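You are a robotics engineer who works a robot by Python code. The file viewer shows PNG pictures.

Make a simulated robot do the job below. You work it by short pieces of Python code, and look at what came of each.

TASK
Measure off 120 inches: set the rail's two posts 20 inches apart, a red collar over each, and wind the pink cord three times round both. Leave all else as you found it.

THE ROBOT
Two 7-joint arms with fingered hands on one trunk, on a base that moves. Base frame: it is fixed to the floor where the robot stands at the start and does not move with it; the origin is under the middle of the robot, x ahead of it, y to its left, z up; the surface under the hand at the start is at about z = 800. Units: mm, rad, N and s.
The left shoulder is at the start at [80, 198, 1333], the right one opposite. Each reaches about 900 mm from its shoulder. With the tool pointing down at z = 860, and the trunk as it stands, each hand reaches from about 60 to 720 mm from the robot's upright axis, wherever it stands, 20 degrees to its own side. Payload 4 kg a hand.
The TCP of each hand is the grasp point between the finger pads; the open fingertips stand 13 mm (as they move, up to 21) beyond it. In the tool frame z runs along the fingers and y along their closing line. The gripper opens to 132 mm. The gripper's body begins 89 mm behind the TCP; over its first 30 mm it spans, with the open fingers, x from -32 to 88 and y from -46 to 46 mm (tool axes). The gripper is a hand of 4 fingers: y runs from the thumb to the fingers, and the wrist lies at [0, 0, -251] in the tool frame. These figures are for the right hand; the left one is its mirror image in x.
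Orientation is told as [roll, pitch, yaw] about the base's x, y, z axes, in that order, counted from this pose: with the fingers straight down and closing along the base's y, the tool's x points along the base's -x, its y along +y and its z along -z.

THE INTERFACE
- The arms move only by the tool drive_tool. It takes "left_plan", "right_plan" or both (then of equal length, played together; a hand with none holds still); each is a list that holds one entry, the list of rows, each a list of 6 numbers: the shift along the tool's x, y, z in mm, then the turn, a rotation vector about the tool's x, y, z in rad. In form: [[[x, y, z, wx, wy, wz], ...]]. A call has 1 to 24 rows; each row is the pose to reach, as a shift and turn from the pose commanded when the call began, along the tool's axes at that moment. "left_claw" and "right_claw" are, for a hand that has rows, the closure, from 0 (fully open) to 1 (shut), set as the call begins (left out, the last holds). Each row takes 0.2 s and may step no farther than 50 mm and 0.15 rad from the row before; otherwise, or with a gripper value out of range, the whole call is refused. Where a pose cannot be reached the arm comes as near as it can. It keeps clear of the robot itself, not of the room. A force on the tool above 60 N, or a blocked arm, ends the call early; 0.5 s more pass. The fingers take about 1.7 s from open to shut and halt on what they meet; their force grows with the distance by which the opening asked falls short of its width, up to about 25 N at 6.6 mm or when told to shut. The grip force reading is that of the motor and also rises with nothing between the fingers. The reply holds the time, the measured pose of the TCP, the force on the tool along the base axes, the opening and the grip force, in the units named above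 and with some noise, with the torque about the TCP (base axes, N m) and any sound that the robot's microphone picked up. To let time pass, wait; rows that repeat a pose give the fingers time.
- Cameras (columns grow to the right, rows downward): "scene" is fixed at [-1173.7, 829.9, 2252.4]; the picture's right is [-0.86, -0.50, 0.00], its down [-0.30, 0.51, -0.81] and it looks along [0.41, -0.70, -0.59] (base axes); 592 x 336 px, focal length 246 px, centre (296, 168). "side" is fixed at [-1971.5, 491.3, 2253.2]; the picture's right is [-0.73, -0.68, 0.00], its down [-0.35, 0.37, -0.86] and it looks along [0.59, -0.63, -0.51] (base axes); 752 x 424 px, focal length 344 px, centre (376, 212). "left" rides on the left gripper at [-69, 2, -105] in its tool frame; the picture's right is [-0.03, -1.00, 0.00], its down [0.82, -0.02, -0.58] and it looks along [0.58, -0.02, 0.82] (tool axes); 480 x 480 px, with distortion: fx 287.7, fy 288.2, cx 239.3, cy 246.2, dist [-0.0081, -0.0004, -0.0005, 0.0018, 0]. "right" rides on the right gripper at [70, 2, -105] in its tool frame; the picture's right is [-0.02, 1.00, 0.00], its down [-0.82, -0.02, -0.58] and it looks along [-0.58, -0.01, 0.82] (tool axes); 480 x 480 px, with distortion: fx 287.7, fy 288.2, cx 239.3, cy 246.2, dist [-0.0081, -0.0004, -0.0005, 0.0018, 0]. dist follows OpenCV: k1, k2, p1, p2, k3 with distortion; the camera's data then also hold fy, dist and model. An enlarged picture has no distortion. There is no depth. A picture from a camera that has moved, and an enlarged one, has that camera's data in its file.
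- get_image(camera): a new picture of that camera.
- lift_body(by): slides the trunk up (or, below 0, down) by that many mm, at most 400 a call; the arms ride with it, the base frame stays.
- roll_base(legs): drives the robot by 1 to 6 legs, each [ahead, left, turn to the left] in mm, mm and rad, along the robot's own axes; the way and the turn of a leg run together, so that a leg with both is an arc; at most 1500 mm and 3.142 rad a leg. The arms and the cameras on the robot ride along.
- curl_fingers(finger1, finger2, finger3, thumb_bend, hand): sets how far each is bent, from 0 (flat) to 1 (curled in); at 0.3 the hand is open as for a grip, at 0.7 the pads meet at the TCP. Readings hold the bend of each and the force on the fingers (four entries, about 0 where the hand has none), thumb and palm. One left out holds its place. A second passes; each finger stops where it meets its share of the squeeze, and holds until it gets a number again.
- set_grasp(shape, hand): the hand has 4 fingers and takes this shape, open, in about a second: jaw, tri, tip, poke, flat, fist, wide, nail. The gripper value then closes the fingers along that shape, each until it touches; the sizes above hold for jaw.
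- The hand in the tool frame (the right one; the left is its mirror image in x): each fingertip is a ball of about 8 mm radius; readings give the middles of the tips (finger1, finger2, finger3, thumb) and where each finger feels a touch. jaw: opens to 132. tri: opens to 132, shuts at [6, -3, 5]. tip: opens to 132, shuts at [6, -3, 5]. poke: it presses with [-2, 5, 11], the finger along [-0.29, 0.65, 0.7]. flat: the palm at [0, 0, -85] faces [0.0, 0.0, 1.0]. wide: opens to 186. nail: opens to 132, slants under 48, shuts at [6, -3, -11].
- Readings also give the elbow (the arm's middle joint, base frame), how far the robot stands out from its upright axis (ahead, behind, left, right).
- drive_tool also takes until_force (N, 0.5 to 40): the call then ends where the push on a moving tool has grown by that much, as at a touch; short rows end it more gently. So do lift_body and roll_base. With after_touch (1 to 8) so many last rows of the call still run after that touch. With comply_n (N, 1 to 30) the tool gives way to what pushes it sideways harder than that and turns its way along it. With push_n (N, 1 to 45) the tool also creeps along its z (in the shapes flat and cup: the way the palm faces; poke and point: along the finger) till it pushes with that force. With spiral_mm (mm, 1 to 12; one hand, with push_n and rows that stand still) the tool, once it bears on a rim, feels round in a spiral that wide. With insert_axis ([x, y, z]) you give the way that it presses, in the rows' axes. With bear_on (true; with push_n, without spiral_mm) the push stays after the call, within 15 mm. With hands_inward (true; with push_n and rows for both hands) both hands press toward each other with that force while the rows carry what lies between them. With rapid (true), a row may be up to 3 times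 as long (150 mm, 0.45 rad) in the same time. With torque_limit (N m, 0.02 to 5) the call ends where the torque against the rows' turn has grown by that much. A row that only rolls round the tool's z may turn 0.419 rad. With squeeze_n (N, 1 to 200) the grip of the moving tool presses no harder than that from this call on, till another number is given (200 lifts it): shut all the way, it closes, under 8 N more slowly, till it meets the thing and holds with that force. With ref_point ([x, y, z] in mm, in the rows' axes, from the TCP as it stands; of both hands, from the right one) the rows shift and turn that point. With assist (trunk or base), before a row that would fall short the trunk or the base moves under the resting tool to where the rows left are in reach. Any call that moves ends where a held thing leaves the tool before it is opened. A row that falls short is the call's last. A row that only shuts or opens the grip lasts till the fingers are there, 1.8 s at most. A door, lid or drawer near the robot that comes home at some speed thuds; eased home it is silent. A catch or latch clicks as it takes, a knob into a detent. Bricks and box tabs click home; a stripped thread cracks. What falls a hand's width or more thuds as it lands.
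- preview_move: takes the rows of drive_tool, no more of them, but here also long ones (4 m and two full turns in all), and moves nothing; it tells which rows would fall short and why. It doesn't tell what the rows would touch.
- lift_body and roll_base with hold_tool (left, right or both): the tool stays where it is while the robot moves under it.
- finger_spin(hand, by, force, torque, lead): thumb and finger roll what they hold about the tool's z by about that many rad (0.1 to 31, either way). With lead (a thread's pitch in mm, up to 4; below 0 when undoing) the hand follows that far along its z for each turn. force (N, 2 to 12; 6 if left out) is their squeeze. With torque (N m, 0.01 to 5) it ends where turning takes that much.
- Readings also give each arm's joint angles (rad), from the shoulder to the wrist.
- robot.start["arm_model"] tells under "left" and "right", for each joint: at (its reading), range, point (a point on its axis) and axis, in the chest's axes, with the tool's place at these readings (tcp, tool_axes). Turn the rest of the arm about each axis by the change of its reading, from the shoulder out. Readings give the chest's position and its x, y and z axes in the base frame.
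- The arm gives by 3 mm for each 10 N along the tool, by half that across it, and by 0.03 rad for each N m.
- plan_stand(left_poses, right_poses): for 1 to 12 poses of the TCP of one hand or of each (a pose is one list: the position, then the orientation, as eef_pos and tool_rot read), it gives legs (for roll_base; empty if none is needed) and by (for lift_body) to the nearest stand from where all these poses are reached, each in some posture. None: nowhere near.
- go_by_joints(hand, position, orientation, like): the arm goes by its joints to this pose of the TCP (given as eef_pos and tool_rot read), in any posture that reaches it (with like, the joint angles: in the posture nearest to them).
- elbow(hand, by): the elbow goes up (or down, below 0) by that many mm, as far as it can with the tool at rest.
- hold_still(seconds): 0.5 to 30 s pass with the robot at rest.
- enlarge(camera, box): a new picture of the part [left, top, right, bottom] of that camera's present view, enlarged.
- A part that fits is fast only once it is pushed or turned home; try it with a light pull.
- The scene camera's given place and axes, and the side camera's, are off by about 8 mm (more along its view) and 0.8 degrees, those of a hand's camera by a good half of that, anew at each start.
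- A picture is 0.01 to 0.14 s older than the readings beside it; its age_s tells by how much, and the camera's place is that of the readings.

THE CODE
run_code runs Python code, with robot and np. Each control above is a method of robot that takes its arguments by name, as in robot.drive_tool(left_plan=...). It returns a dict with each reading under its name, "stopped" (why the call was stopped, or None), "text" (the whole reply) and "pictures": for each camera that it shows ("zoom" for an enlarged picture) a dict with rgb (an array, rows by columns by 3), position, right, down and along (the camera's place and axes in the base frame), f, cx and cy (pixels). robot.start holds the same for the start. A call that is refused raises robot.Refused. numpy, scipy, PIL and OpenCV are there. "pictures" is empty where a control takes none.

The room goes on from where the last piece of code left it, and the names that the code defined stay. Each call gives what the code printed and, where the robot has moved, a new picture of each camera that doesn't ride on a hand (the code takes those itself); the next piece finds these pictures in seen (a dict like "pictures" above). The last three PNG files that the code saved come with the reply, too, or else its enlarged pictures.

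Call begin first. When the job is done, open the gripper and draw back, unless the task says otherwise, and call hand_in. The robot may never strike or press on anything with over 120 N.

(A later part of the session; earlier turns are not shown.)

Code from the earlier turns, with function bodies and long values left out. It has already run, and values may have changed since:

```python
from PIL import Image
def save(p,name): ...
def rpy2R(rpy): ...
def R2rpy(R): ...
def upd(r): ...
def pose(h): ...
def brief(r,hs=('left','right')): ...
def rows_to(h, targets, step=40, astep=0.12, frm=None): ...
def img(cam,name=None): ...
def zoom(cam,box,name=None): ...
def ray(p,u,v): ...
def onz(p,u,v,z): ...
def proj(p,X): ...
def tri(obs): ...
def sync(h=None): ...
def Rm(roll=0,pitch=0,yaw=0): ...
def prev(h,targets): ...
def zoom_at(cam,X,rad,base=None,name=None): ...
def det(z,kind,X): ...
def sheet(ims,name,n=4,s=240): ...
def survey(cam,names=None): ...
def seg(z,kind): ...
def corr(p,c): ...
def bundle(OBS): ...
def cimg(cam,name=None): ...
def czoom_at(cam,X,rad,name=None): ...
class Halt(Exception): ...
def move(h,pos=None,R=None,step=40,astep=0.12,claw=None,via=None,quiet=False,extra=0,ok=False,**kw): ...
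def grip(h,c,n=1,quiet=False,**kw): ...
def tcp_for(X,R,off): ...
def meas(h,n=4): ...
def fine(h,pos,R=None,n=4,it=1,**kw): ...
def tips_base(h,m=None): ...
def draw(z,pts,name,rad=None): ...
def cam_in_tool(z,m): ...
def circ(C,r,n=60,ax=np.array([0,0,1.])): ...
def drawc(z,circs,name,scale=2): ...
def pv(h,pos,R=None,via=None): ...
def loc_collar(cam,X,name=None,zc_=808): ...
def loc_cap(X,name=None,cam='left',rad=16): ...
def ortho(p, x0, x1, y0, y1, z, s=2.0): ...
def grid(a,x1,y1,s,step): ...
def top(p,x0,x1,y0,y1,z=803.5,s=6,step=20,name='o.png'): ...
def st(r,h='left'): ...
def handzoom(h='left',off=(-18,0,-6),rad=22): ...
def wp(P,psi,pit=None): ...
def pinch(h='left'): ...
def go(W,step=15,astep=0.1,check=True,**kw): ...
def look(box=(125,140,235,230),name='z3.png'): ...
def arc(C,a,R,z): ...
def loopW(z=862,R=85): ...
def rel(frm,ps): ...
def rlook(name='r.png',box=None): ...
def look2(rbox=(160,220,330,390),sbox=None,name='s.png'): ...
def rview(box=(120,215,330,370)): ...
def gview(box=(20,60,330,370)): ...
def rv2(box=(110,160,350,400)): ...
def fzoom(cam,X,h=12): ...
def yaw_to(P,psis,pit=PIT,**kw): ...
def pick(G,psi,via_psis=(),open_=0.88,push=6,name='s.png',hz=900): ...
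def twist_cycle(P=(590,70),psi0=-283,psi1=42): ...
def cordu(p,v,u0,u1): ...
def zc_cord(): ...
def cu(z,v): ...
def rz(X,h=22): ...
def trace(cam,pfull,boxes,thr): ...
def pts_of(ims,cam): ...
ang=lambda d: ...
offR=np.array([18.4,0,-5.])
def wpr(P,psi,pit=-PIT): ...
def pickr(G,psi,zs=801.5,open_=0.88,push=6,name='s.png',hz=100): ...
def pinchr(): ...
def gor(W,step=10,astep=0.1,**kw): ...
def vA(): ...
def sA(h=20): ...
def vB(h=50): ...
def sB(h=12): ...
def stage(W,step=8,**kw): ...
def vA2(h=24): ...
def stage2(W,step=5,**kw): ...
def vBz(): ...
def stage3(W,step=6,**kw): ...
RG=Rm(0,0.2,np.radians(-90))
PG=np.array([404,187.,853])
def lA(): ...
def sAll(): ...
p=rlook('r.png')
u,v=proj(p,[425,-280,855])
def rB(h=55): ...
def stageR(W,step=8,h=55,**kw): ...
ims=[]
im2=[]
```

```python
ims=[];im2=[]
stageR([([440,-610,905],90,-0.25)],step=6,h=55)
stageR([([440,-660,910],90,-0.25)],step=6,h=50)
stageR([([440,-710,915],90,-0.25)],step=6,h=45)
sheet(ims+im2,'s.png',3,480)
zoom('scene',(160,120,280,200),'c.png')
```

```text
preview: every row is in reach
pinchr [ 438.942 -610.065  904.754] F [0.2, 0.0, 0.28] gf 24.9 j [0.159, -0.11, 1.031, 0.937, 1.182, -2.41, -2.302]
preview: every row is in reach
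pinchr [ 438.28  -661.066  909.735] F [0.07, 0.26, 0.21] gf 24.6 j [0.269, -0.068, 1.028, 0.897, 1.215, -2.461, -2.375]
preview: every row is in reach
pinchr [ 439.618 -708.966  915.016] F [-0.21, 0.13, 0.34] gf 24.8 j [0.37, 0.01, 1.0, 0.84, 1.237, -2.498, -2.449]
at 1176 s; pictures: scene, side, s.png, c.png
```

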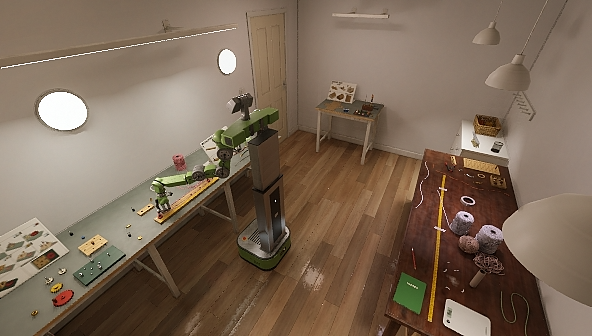

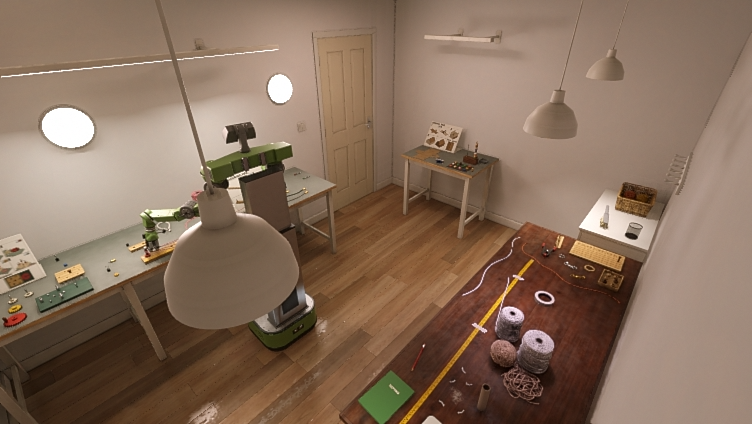

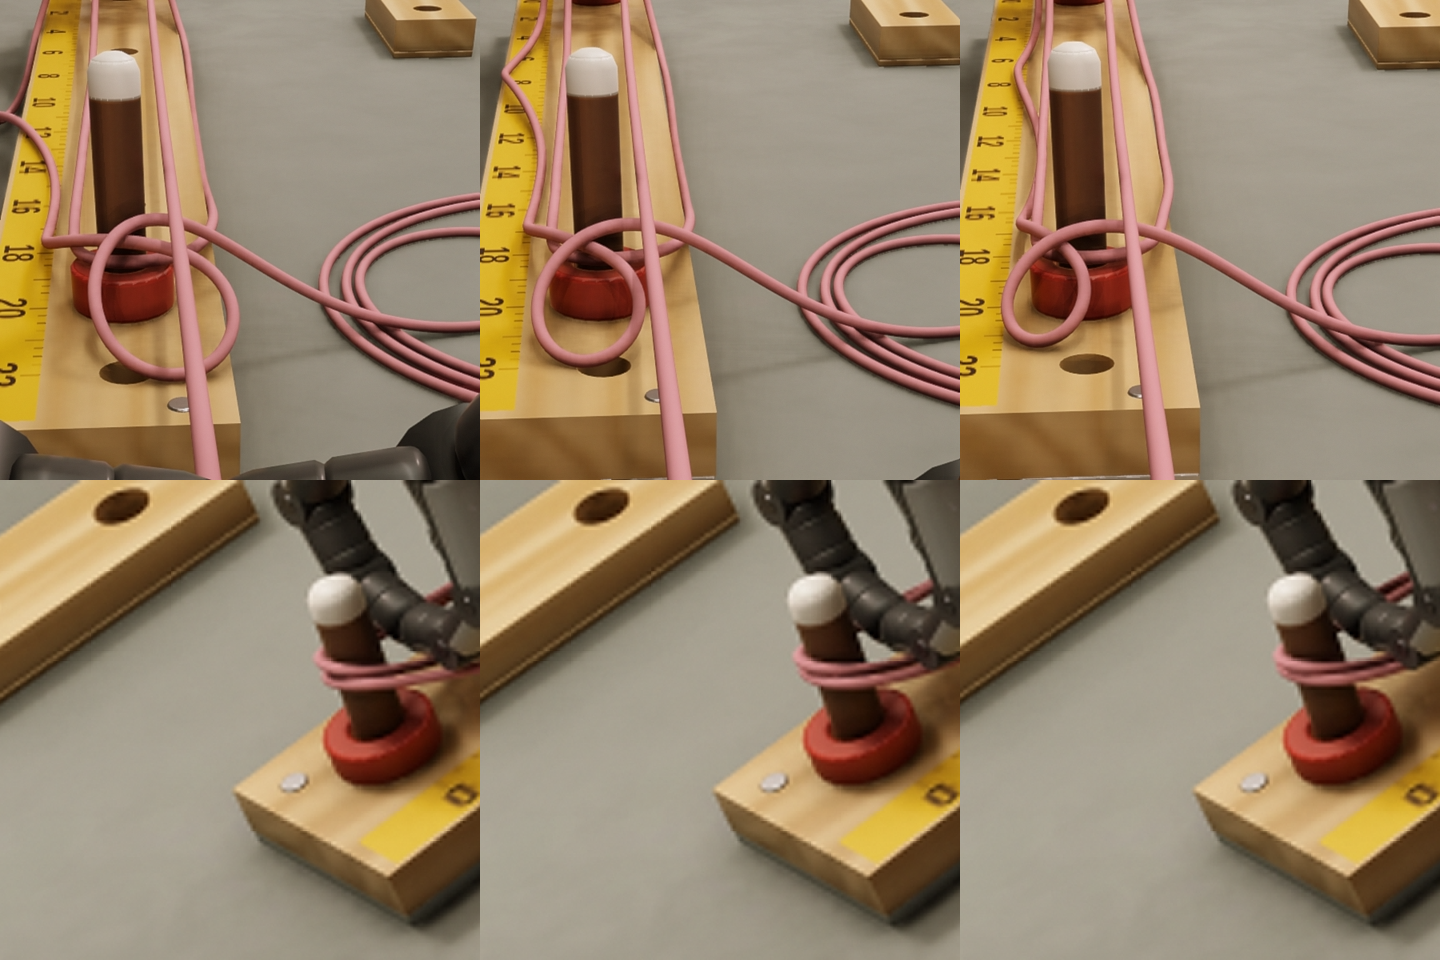

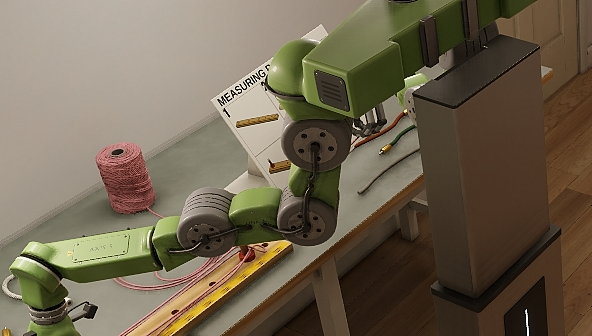

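```python
ims=[];im2=[]
stageR([([440,-750,920],86,-0.25)],step=5,h=45)
stageR([([440,-795,928],84,-0.25)],step=5,h=42)
stageR([([440,-850,940],82,-0.28)],step=6,h=40)
sheet(ims+im2,'s.png',3,480)
```

```text
preview: every row is in reach
pinchr [ 438.476 -750.217  919.088] F [-0.33, 0.07, 0.15] gf 24.9 j [0.447, 0.077, 0.969, 0.798, 1.225, -2.494, -2.466]
preview: every row is in reach
pinchr [ 438.782 -794.658  927.273] F [-0.17, 0.33, -0.1] gf 25.3 j [0.532, 0.176, 0.922, 0.737, 1.229, -2.498, -2.513]
preview: every row is in reach
pinchr [ 440.034 -850.275  938.287] F [0.08, 0.25, -0.17] gf 24.7 j [0.637, 0.351, 0.824, 0.627, 1.25, -2.494, -2.585]
at 1185 s; pictures: scene, side, s.png
```

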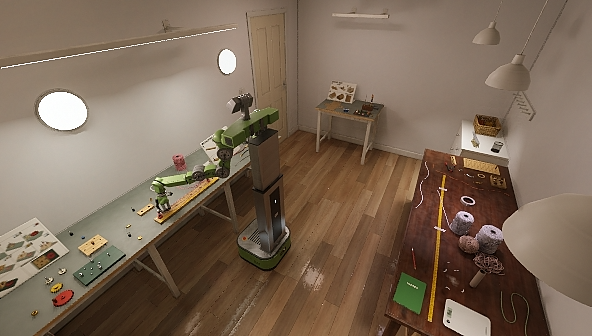

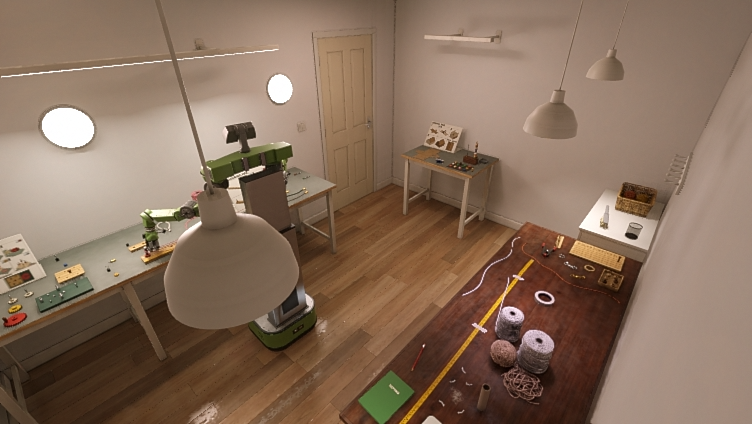

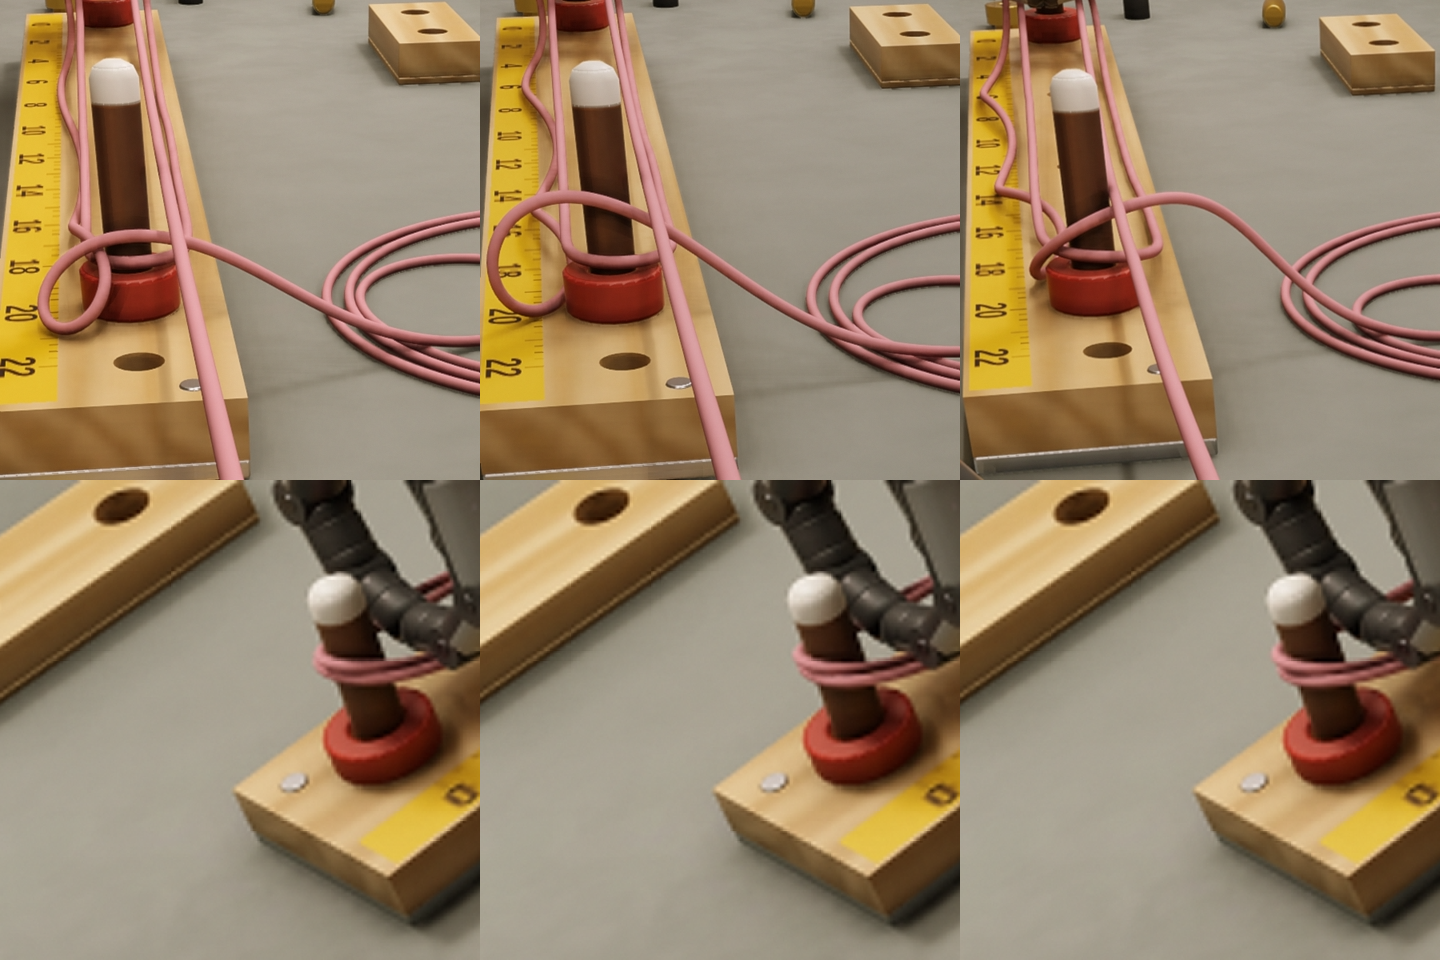

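```python
r=upd(robot.roll_base(legs=[[0,-85,0]],hold_tool='both')); print(r['stopped'],r['robot x, y, heading'],r['chest position'],pose('left')[0],pinchr(),r['left_force'],r['left_joint angles'],r['left_elbow'])
sync()
r=move('left',PG,RG,step=3,until_force=3)
ims=[];im2=[]
stageR([([442,-900,948],80,-0.28)],step=6,h=40)
stageR([([444,-950,956],78,-0.28)],step=6,h=38)
stageR([([446,-1000,964],76,-0.28)],step=6,h=36)
sheet(ims+im2,'s.png',3,480)
```

```text
None [-78.4, -470.0, -0.002] [-76.1, -472.8, 1332.2] [403.  184.7 854.1] [ 440.248 -850.279  938.182] [0.5, 0.2, -0.3] [0.801, 0.679, 0.6, 0.126, 0.286, -1.494, -0.325] [197.0, -78.6, 1186.4]
t 1188.5 stopped None
  left pos [405.6, 188.3, 852.7] rot [0.0, 0.202, -1.575] F [0.4, -0.8, -0.4] T [0.02, -0.03, 0.02] w 0.0 gf 8.0
preview: every row is in reach
pinchr [ 439.822 -901.182  947.878] F [-0.5, 0.32, 0.01] gf 24.7 j [0.576, 0.229, 0.979, 0.648, 1.299, -2.55, -2.433]
preview: every row is in reach
pinchr [ 443.167 -950.254  956.382] F [-0.04, 0.28, -0.54] gf 25.4 j [0.656, 0.4, 0.852, 0.576, 1.276, -2.522, -2.505]
preview: every row is in reach
pinchr [  444.707 -1000.804   963.758] F [-0.37, 0.78, -0.32] gf 24.3 j [0.723, 0.599, 0.675, 0.517, 1.216, -2.459, -2.599]
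at 1196 s; pictures: scene, side, s.png
```

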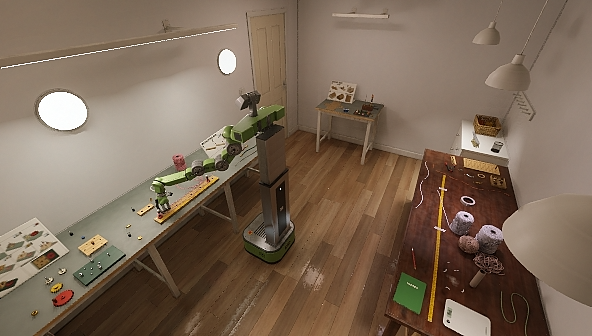

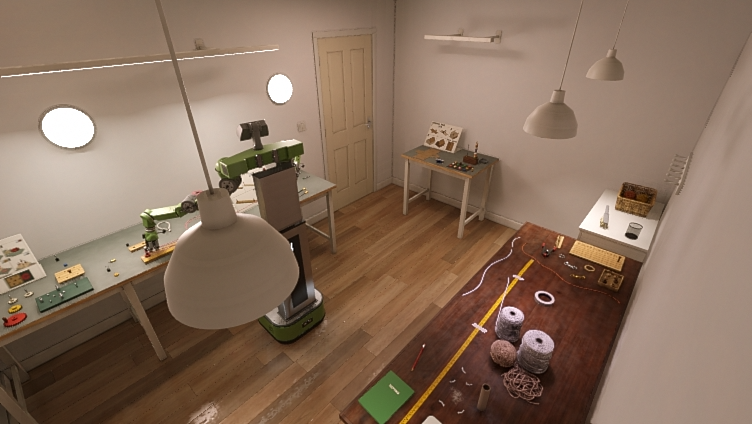

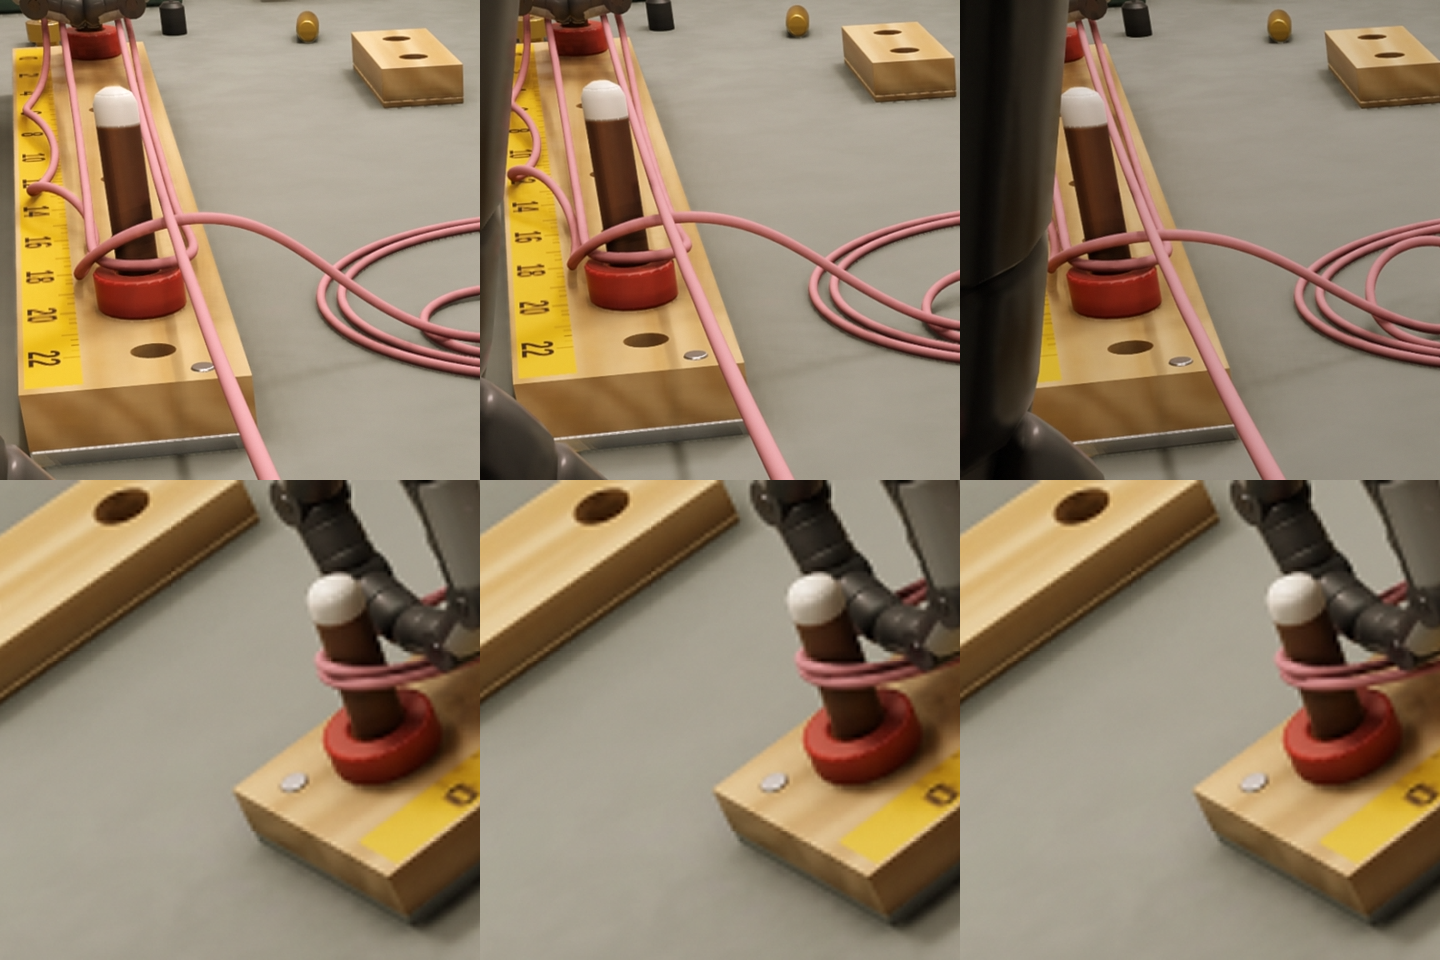

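```python
print(robot.start['arm_model']['right'].keys() if hasattr(robot.start['arm_model']['right'],'keys') else '', [j['range'] for j in robot.start['arm_model']['right']['joints']] if 'joints' in robot.start['arm_model']['right'] else robot.start['arm_model']['right'])
W=[([448,-1080,1000],76,0.05),([450,-1150,1100],80,0.45),([452,-1200,1300],88,0.85),([455,-1220,1500],96,1.25),([460,-1200,1720],104,1.6)]
for k in range(1,len(W)+1):
    T=[wpr(*w) for w in W[:k]]
    print(k,np.linalg.norm(np.array(W[k-1][0])-[405,228,860]).round(),pv('right',*T[-1],via=T[:-1]))
```

```text
dict_keys(['at', 'range', 'point', 'axis', 'slides', 'tcp', 'tool_axes']) {'at': [-0.38013, -0.72204, 1.46695, 1.24791, 1.10026, -2.64435, -0.09041], 'range': [[-1.8675, 1.8675], [-1.15192, 2.16421], [-0.45379, 1.65806], [0.03491, 2.56563], [-2.86234, 2.86234], [-2.86234, 2.86234], [-3.00197, 3.00197]], 'point': [[78.4, -197.9, 100.2], [78.5, -197.8, 0.2], [-24.5, -239.0, -126.0], [106.0, -186.9, -224.9], [202.4, -148.4, -217.6], [378.0, -78.2, -132.4], [378.2, -78.2, -202.4]], 'axis': [[0.0011, 0.0002, -1.0], [0.3711, -0.9286, 0.0002], [0.3711, -0.9286, 0.0002], [0.3711, -0.9286, 0.0002], [0.8467, 0.3384, 0.4106], [0.8635, -0.0779, -0.4982], [0.0022, -0.0003, -1.0]], 'slides': [False, False, False, False, False, False, False], 'tcp': [378.6, -78.2, -383.8], 'tool_axes': [[-1.0, -0.0005, -0.0022], [-0.0005, 1.0, -0.0003], [0.0022, -0.0003, -1.0]]}
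preview: every row is in reach
1 1316.0 True
preview: every row is in reach
2 1399.0 True
preview: right hand would fall short: row 3 (row 3: joint 7 at its end (1 is at the shoulder); short by 132.0 mm and 0.279 rad; another posture of the arm reaches the last pose; with assist the robot looks for a place from which the rows are in reach)
3 1495.0 False
preview: right hand would fall short: row 3, 4 (row 3: joint 7 at its end (1 is at the shoulder); short by 132.0 mm and 0.279 rad; another posture of the arm reaches the last pose; with assist the robot looks for a place from which the rows are in reach)
4 1584.0 False
preview: right hand would fall short: row 3, 4, 5 (row 3: joint 7 at its end (1 is at the shoulder); short by 132.0 mm and 0.279 rad; another posture of the arm reaches the last pose; with assist the robot looks for a place from which the rows are in reach)
5 1668.0 False
at 1197 s; pictures: scene, side
```

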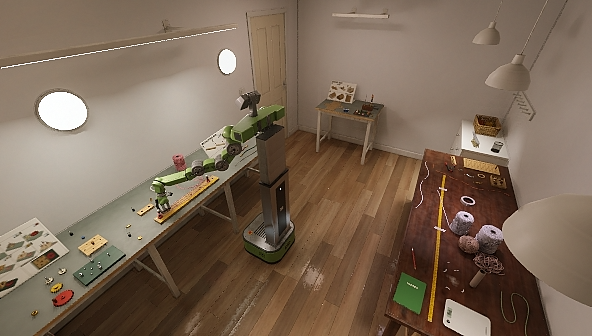

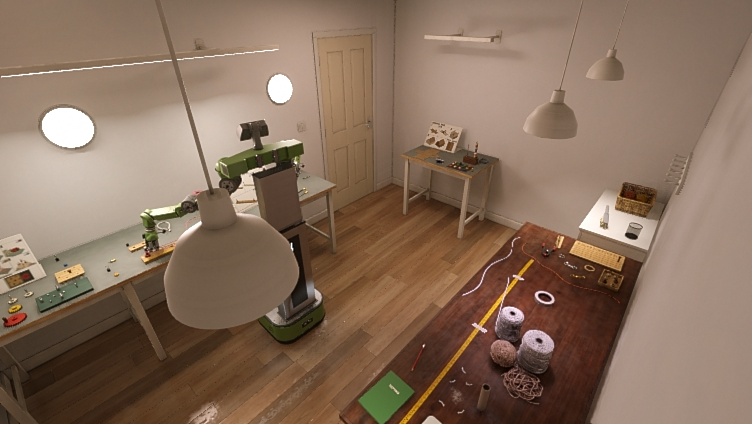

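```python
def Rz_(az,el,roll=0):
    az,el,roll=np.radians([az,el,roll])
    f=np.array([np.cos(el)*np.cos(az),np.cos(el)*np.sin(az),np.sin(el)])
    e=np.array([-np.sin(az),np.cos(az),0.]); dn=np.cross(e,f)   # dn: 'downward' side
    e=np.cos(roll)*e+np.sin(roll)*dn
    x=-e; y=np.cross(f,x); return np.stack([x,y,f],1)
def wpz(P,az,el,roll=0):
    R=Rz_(az,el,roll); return (np.array(P,float)-R@offR,R)
print(np.round(Rz_(-14,-90)-Rm(0,0,np.radians(76)),3).max(), Rz_(0,0,20)[:,0])
def goz(W,step=10,astep=0.1,check=True,**kw):
    T=[wpz(*w) for w in W]
    if check: assert pv('right',T[-1][0],T[-1][1],via=T[:-1])
    r=move('right',T[-1][0],T[-1][1],via=T[:-1],step=step,astep=astep,quiet=True,extra=2,**kw)
    print('pinchr',pinchr().round(),'F',r.get('right_mean force'),'gf',r['right_grasp_force'],'j',r['right_joint angles']); return r
W=[([448,-1080,1000],-22,-80,0),([450,-1150,1100],-32,-58,5),([452,-1200,1300],-40,-32,10),([455,-1220,1500],-45,-10,15),([460,-1200,1720],-45,12,20)]
for k in range(1,len(W)+1):
    T=[wpz(*w) for w in W[:k]]
    print(k,pv('right',*T[-1],via=T[:-1]))
```

```text
0.0 [-0.    -0.94   0.342]
preview: every row is in reach
1 True
preview: every row is in reach
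2 True
preview: every row is in reach
3 True
preview: every row is in reach
4 True
preview: right hand would fall short: row 5 (row 5: joint 7 at its end (1 is at the shoulder); short by 126.0 mm and 0.227 rad; another posture of the arm reaches the last pose; with assist the robot looks for a place from which the rows are in reach)
5 False
at 1197 s; pictures: scene, side
```

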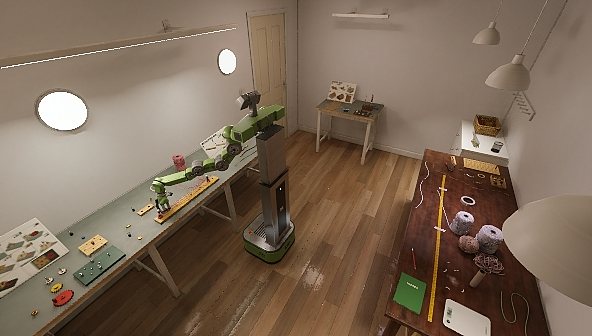

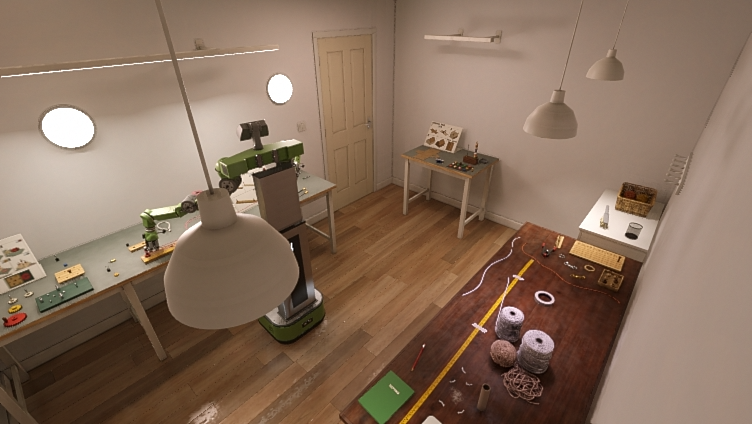

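```python
W=[([448,-1080,1000],-22,-80,0),([450,-1150,1100],-32,-58,0),([452,-1200,1300],-40,-32,0),([455,-1220,1500],-45,-12,-5)]
for last in (([460,-1200,1720],-45,8,-10),([460,-1200,1720],-45,0,-5),([460,-1200,1720],-45,8,-30)):
    T=[wpz(*w) for w in W+[last]]
    print(last,pv('right',*T[-1],via=T[:-1]))
ims=[];im2=[]
def stageZ(W,step=8,**kw):
    goz(W,step=step,**kw); ims.append(sB(14)); im2.append(sA(10))
stageZ(W[:1]); stageZ(W[1:2]); 
sheet(ims+im2,'s.png',2,480)
```

```text
preview: every row is in reach
([460, -1200, 1720], -45, 8, -10) True
preview: every row is in reach
([460, -1200, 1720], -45, 0, -5) True
preview: every row is in reach
([460, -1200, 1720], -45, 8, -30) True
preview: every row is in reach
pinchr [  447. -1081.  1000.] F [0.46, 0.06, -0.32] gf 25.2 j [0.742, 0.572, 0.63, 0.757, 0.871, -2.25, -2.674]
preview: every row is in reach
pinchr [  450. -1150.  1101.] F [0.1, 0.07, 0.03] gf 24.6 j [0.855, 0.525, 0.703, 0.962, 0.838, -2.026, -2.71]
at 1203 s; pictures: scene, side, s.png
```

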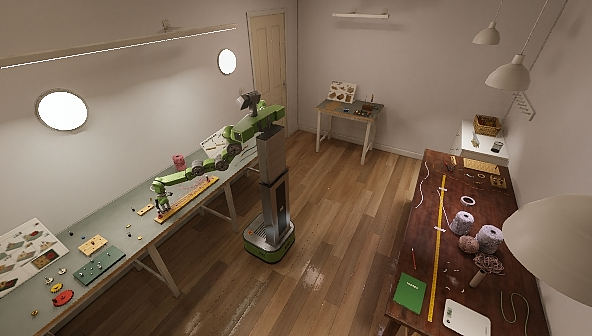

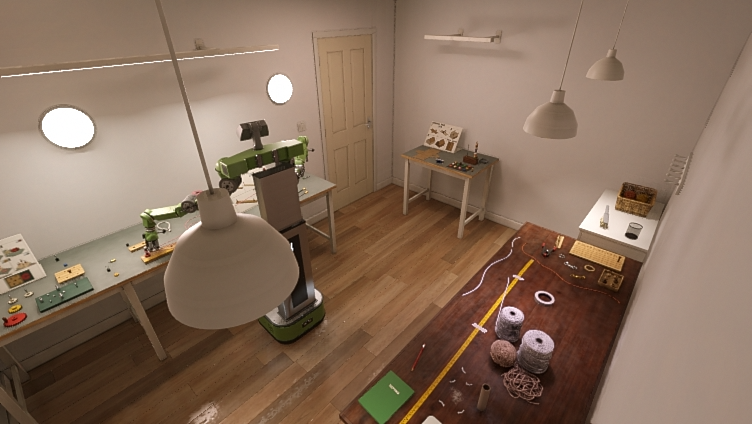

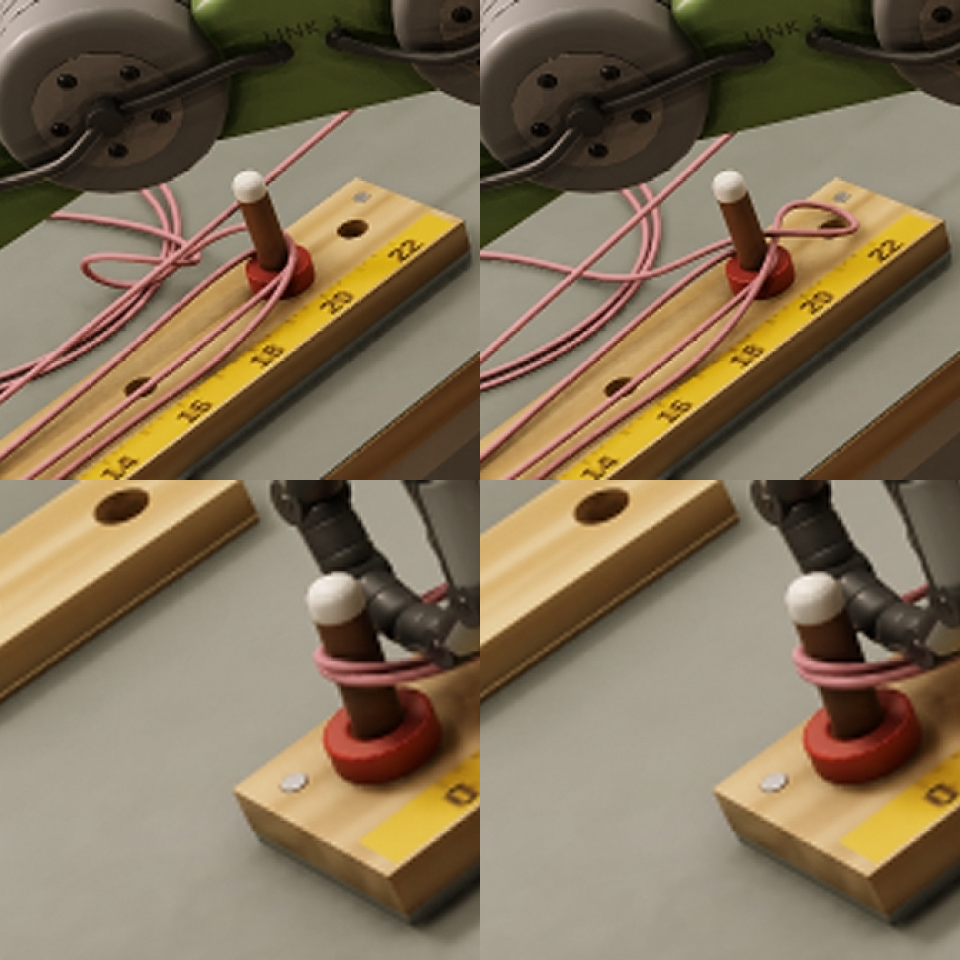

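```python
ims=[];im2=[]
stageZ([([451,-1180,1190],-36,-45,0)])
stageZ([([452,-1200,1290],-40,-33,0)])
stageZ([([453,-1212,1385],-43,-22,-3)])
sheet(ims+im2,'s.png',3,480)
```

```text
preview: every row is in reach
pinchr [  450. -1182.  1191.] F [-0.18, 0.4, -0.2] gf 24.7 j [0.894, 0.559, 0.75, 1.037, 0.81, -1.92, -2.707]
preview: every row is in reach
pinchr [  450. -1202.  1290.] F [0.28, 0.44, -0.46] gf 25.2 j [0.906, 0.637, 0.778, 1.073, 0.747, -1.813, -2.702]
preview: every row is in reach
pinchr [  452. -1215.  1386.] F [-0.2, 0.39, 0.19] gf 25.0 j [0.906, 0.757, 0.778, 1.058, 0.663, -1.693, -2.658]
at 1214 s; pictures: scene, side, s.png
```

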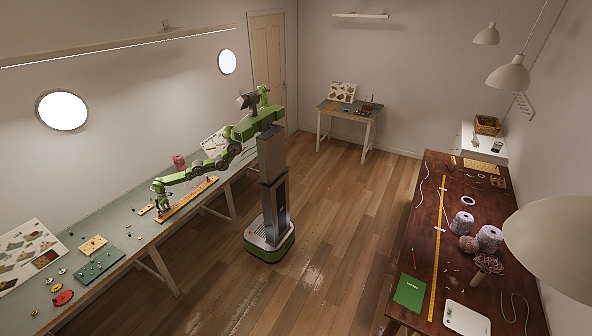

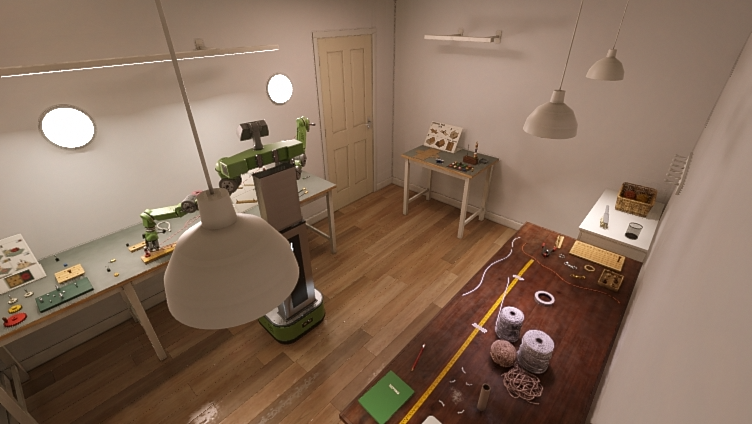

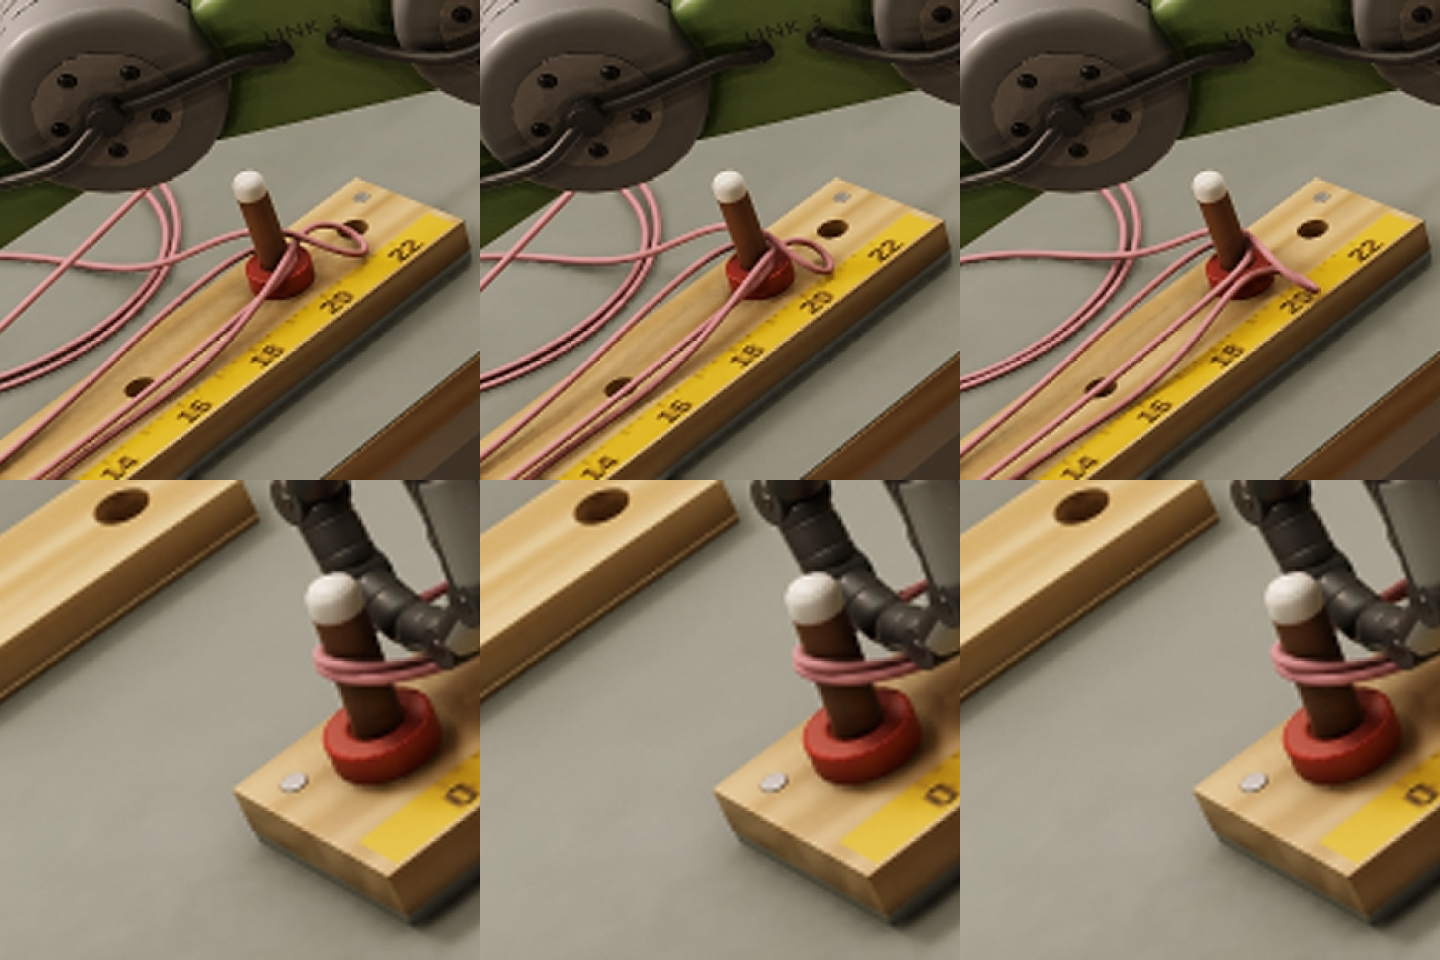

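```python
ims=[];im2=[]
stageZ([([455,-1220,1490],-45,-12,-5)],step=7)
stageZ([([458,-1215,1600],-45,-3,-8)],step=7)
stageZ([([460,-1200,1715],-45,6,-12)],step=7)
print(np.linalg.norm(pinchr()-[405,228,860]))
sheet(ims+im2,'s.png',3,480)
```

```text
preview: every row is in reach
pinchr [  453. -1222.  1490.] F [0.1, 0.4, 0.07] gf 25.5 j [0.901, 0.949, 0.747, 0.977, 0.585, -1.567, -2.641]
preview: every row is in reach
pinchr [  458. -1218.  1600.] F [0.16, 0.28, -0.31] gf 24.9 j [0.892, 1.215, 0.641, 0.881, 0.534, -1.445, -2.63]
preview: every row is in reach
pinchr [  457. -1203.  1715.] F [-0.07, 0.25, -0.45] gf 25.0 j [0.869, 1.511, 0.527, 0.716, 0.45, -1.269, -2.615]
1667.7967487144892
at 1227 s; pictures: scene, side, s.png
```

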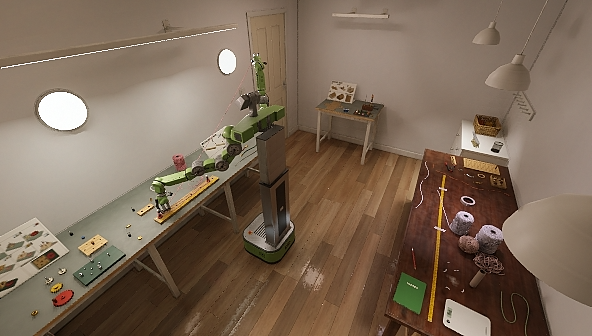

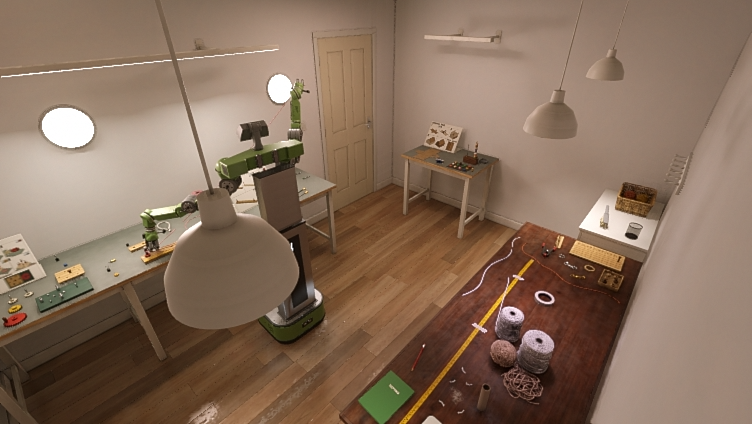

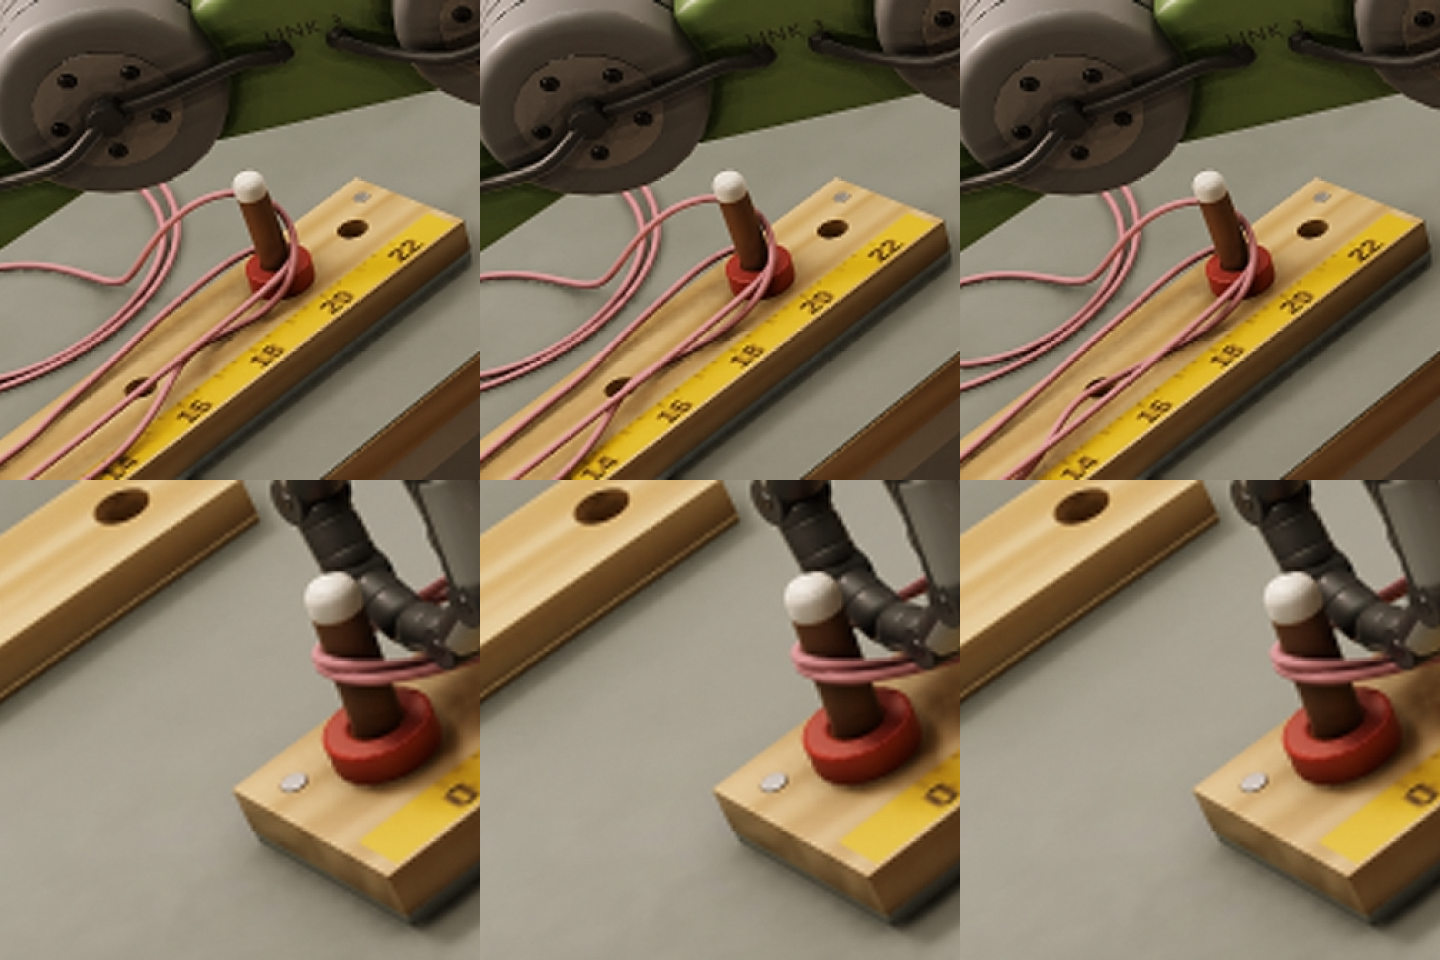

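```python
ims=[];im2=[]
stageZ([([465,-1050,1790],-38,12,-12)],step=10)
stageZ([([470,-900,1830],-28,15,-12)],step=10)
stageZ([([475,-780,1845],-18,15,-12)],step=10)
sheet(ims+im2,'s.png',3,480)
zoom('scene',(140,50,290,225),'c.png')
```

```text
preview: every row is in reach
pinchr [  462. -1050.  1790.] F [-0.29, -0.23, -0.29] gf 25.2 j [0.663, 1.497, 0.723, 0.803, 0.424, -1.471, -2.505]
preview: every row is in reach
pinchr [ 467. -902. 1830.] F [0.02, -0.03, -0.13] gf 24.7 j [0.375, 1.524, 0.848, 0.826, 0.375, -1.634, -2.449]
preview: every row is in reach
pinchr [ 472. -783. 1846.] F [0.43, -0.03, 0.1] gf 24.8 j [0.084, 1.553, 0.871, 0.853, 0.304, -1.726, -2.435]
at 1240 s; pictures: scene, side, s.png, c.png
```

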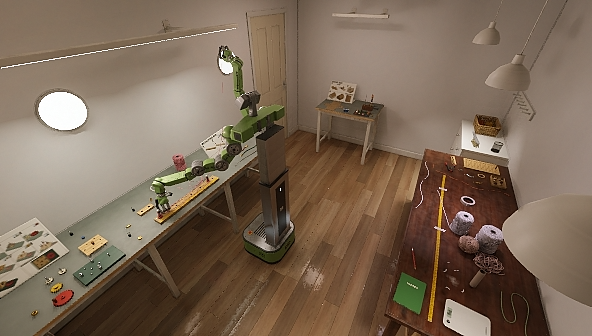

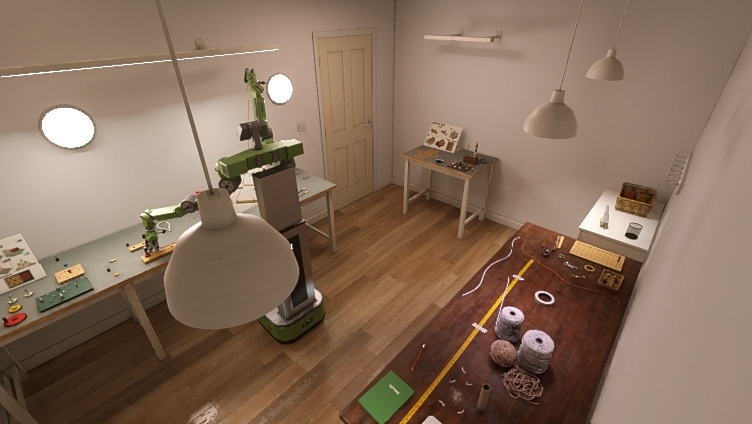

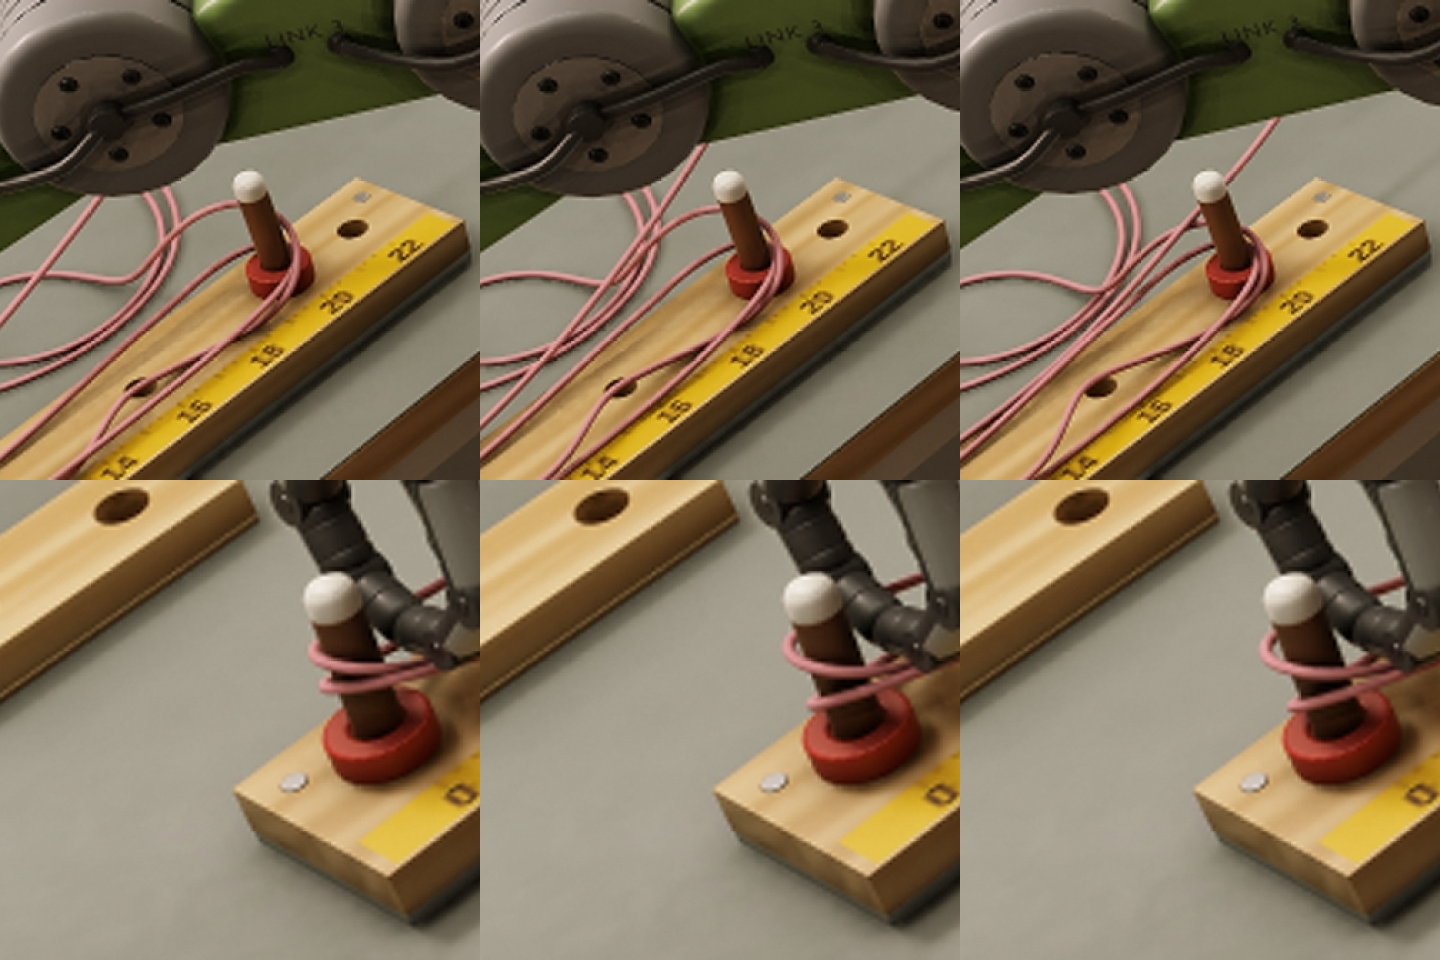

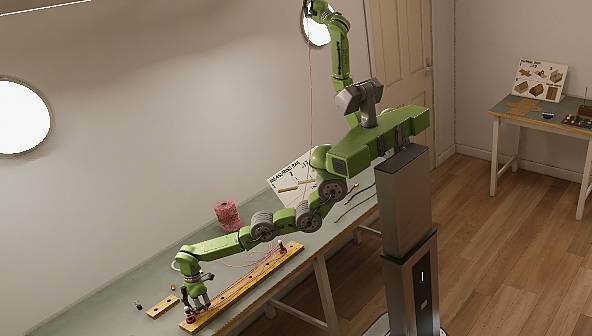

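```python
r=move('left',PG+[0,0,-7],RG,step=2,until_force=2.5,ok=True,extra=1)
a=sA(10)
r=move('left',PG+[0,-10,30],RG,step=5,quiet=True)
r=move('left',PG+[0,-30,100],RG,step=15,quiet=True)
b=sA(10)
RL=Rm(0,0.25,np.radians(-90))
move('left',[400,60,980],RL,claw=0.0,quiet=True,extra=4)
zc=czoom_at('left',[404,200,845],90)
sheet([a,b,zc['rgb'][::-1,::-1].copy()],'s.png',3,500)
zoom('scene',(140,150,230,225),'c.png')
```

```text
t 1242.0 stopped None
  left pos [404.6, 187.8, 845.6] rot [0.0, 0.202, -1.575] F [0.9, 0.0, -0.1] T [-0.01, 0.01, 0.02] w 0.0 gf 8.0
at 1248 s; pictures: scene, side, s.png, c.png
```

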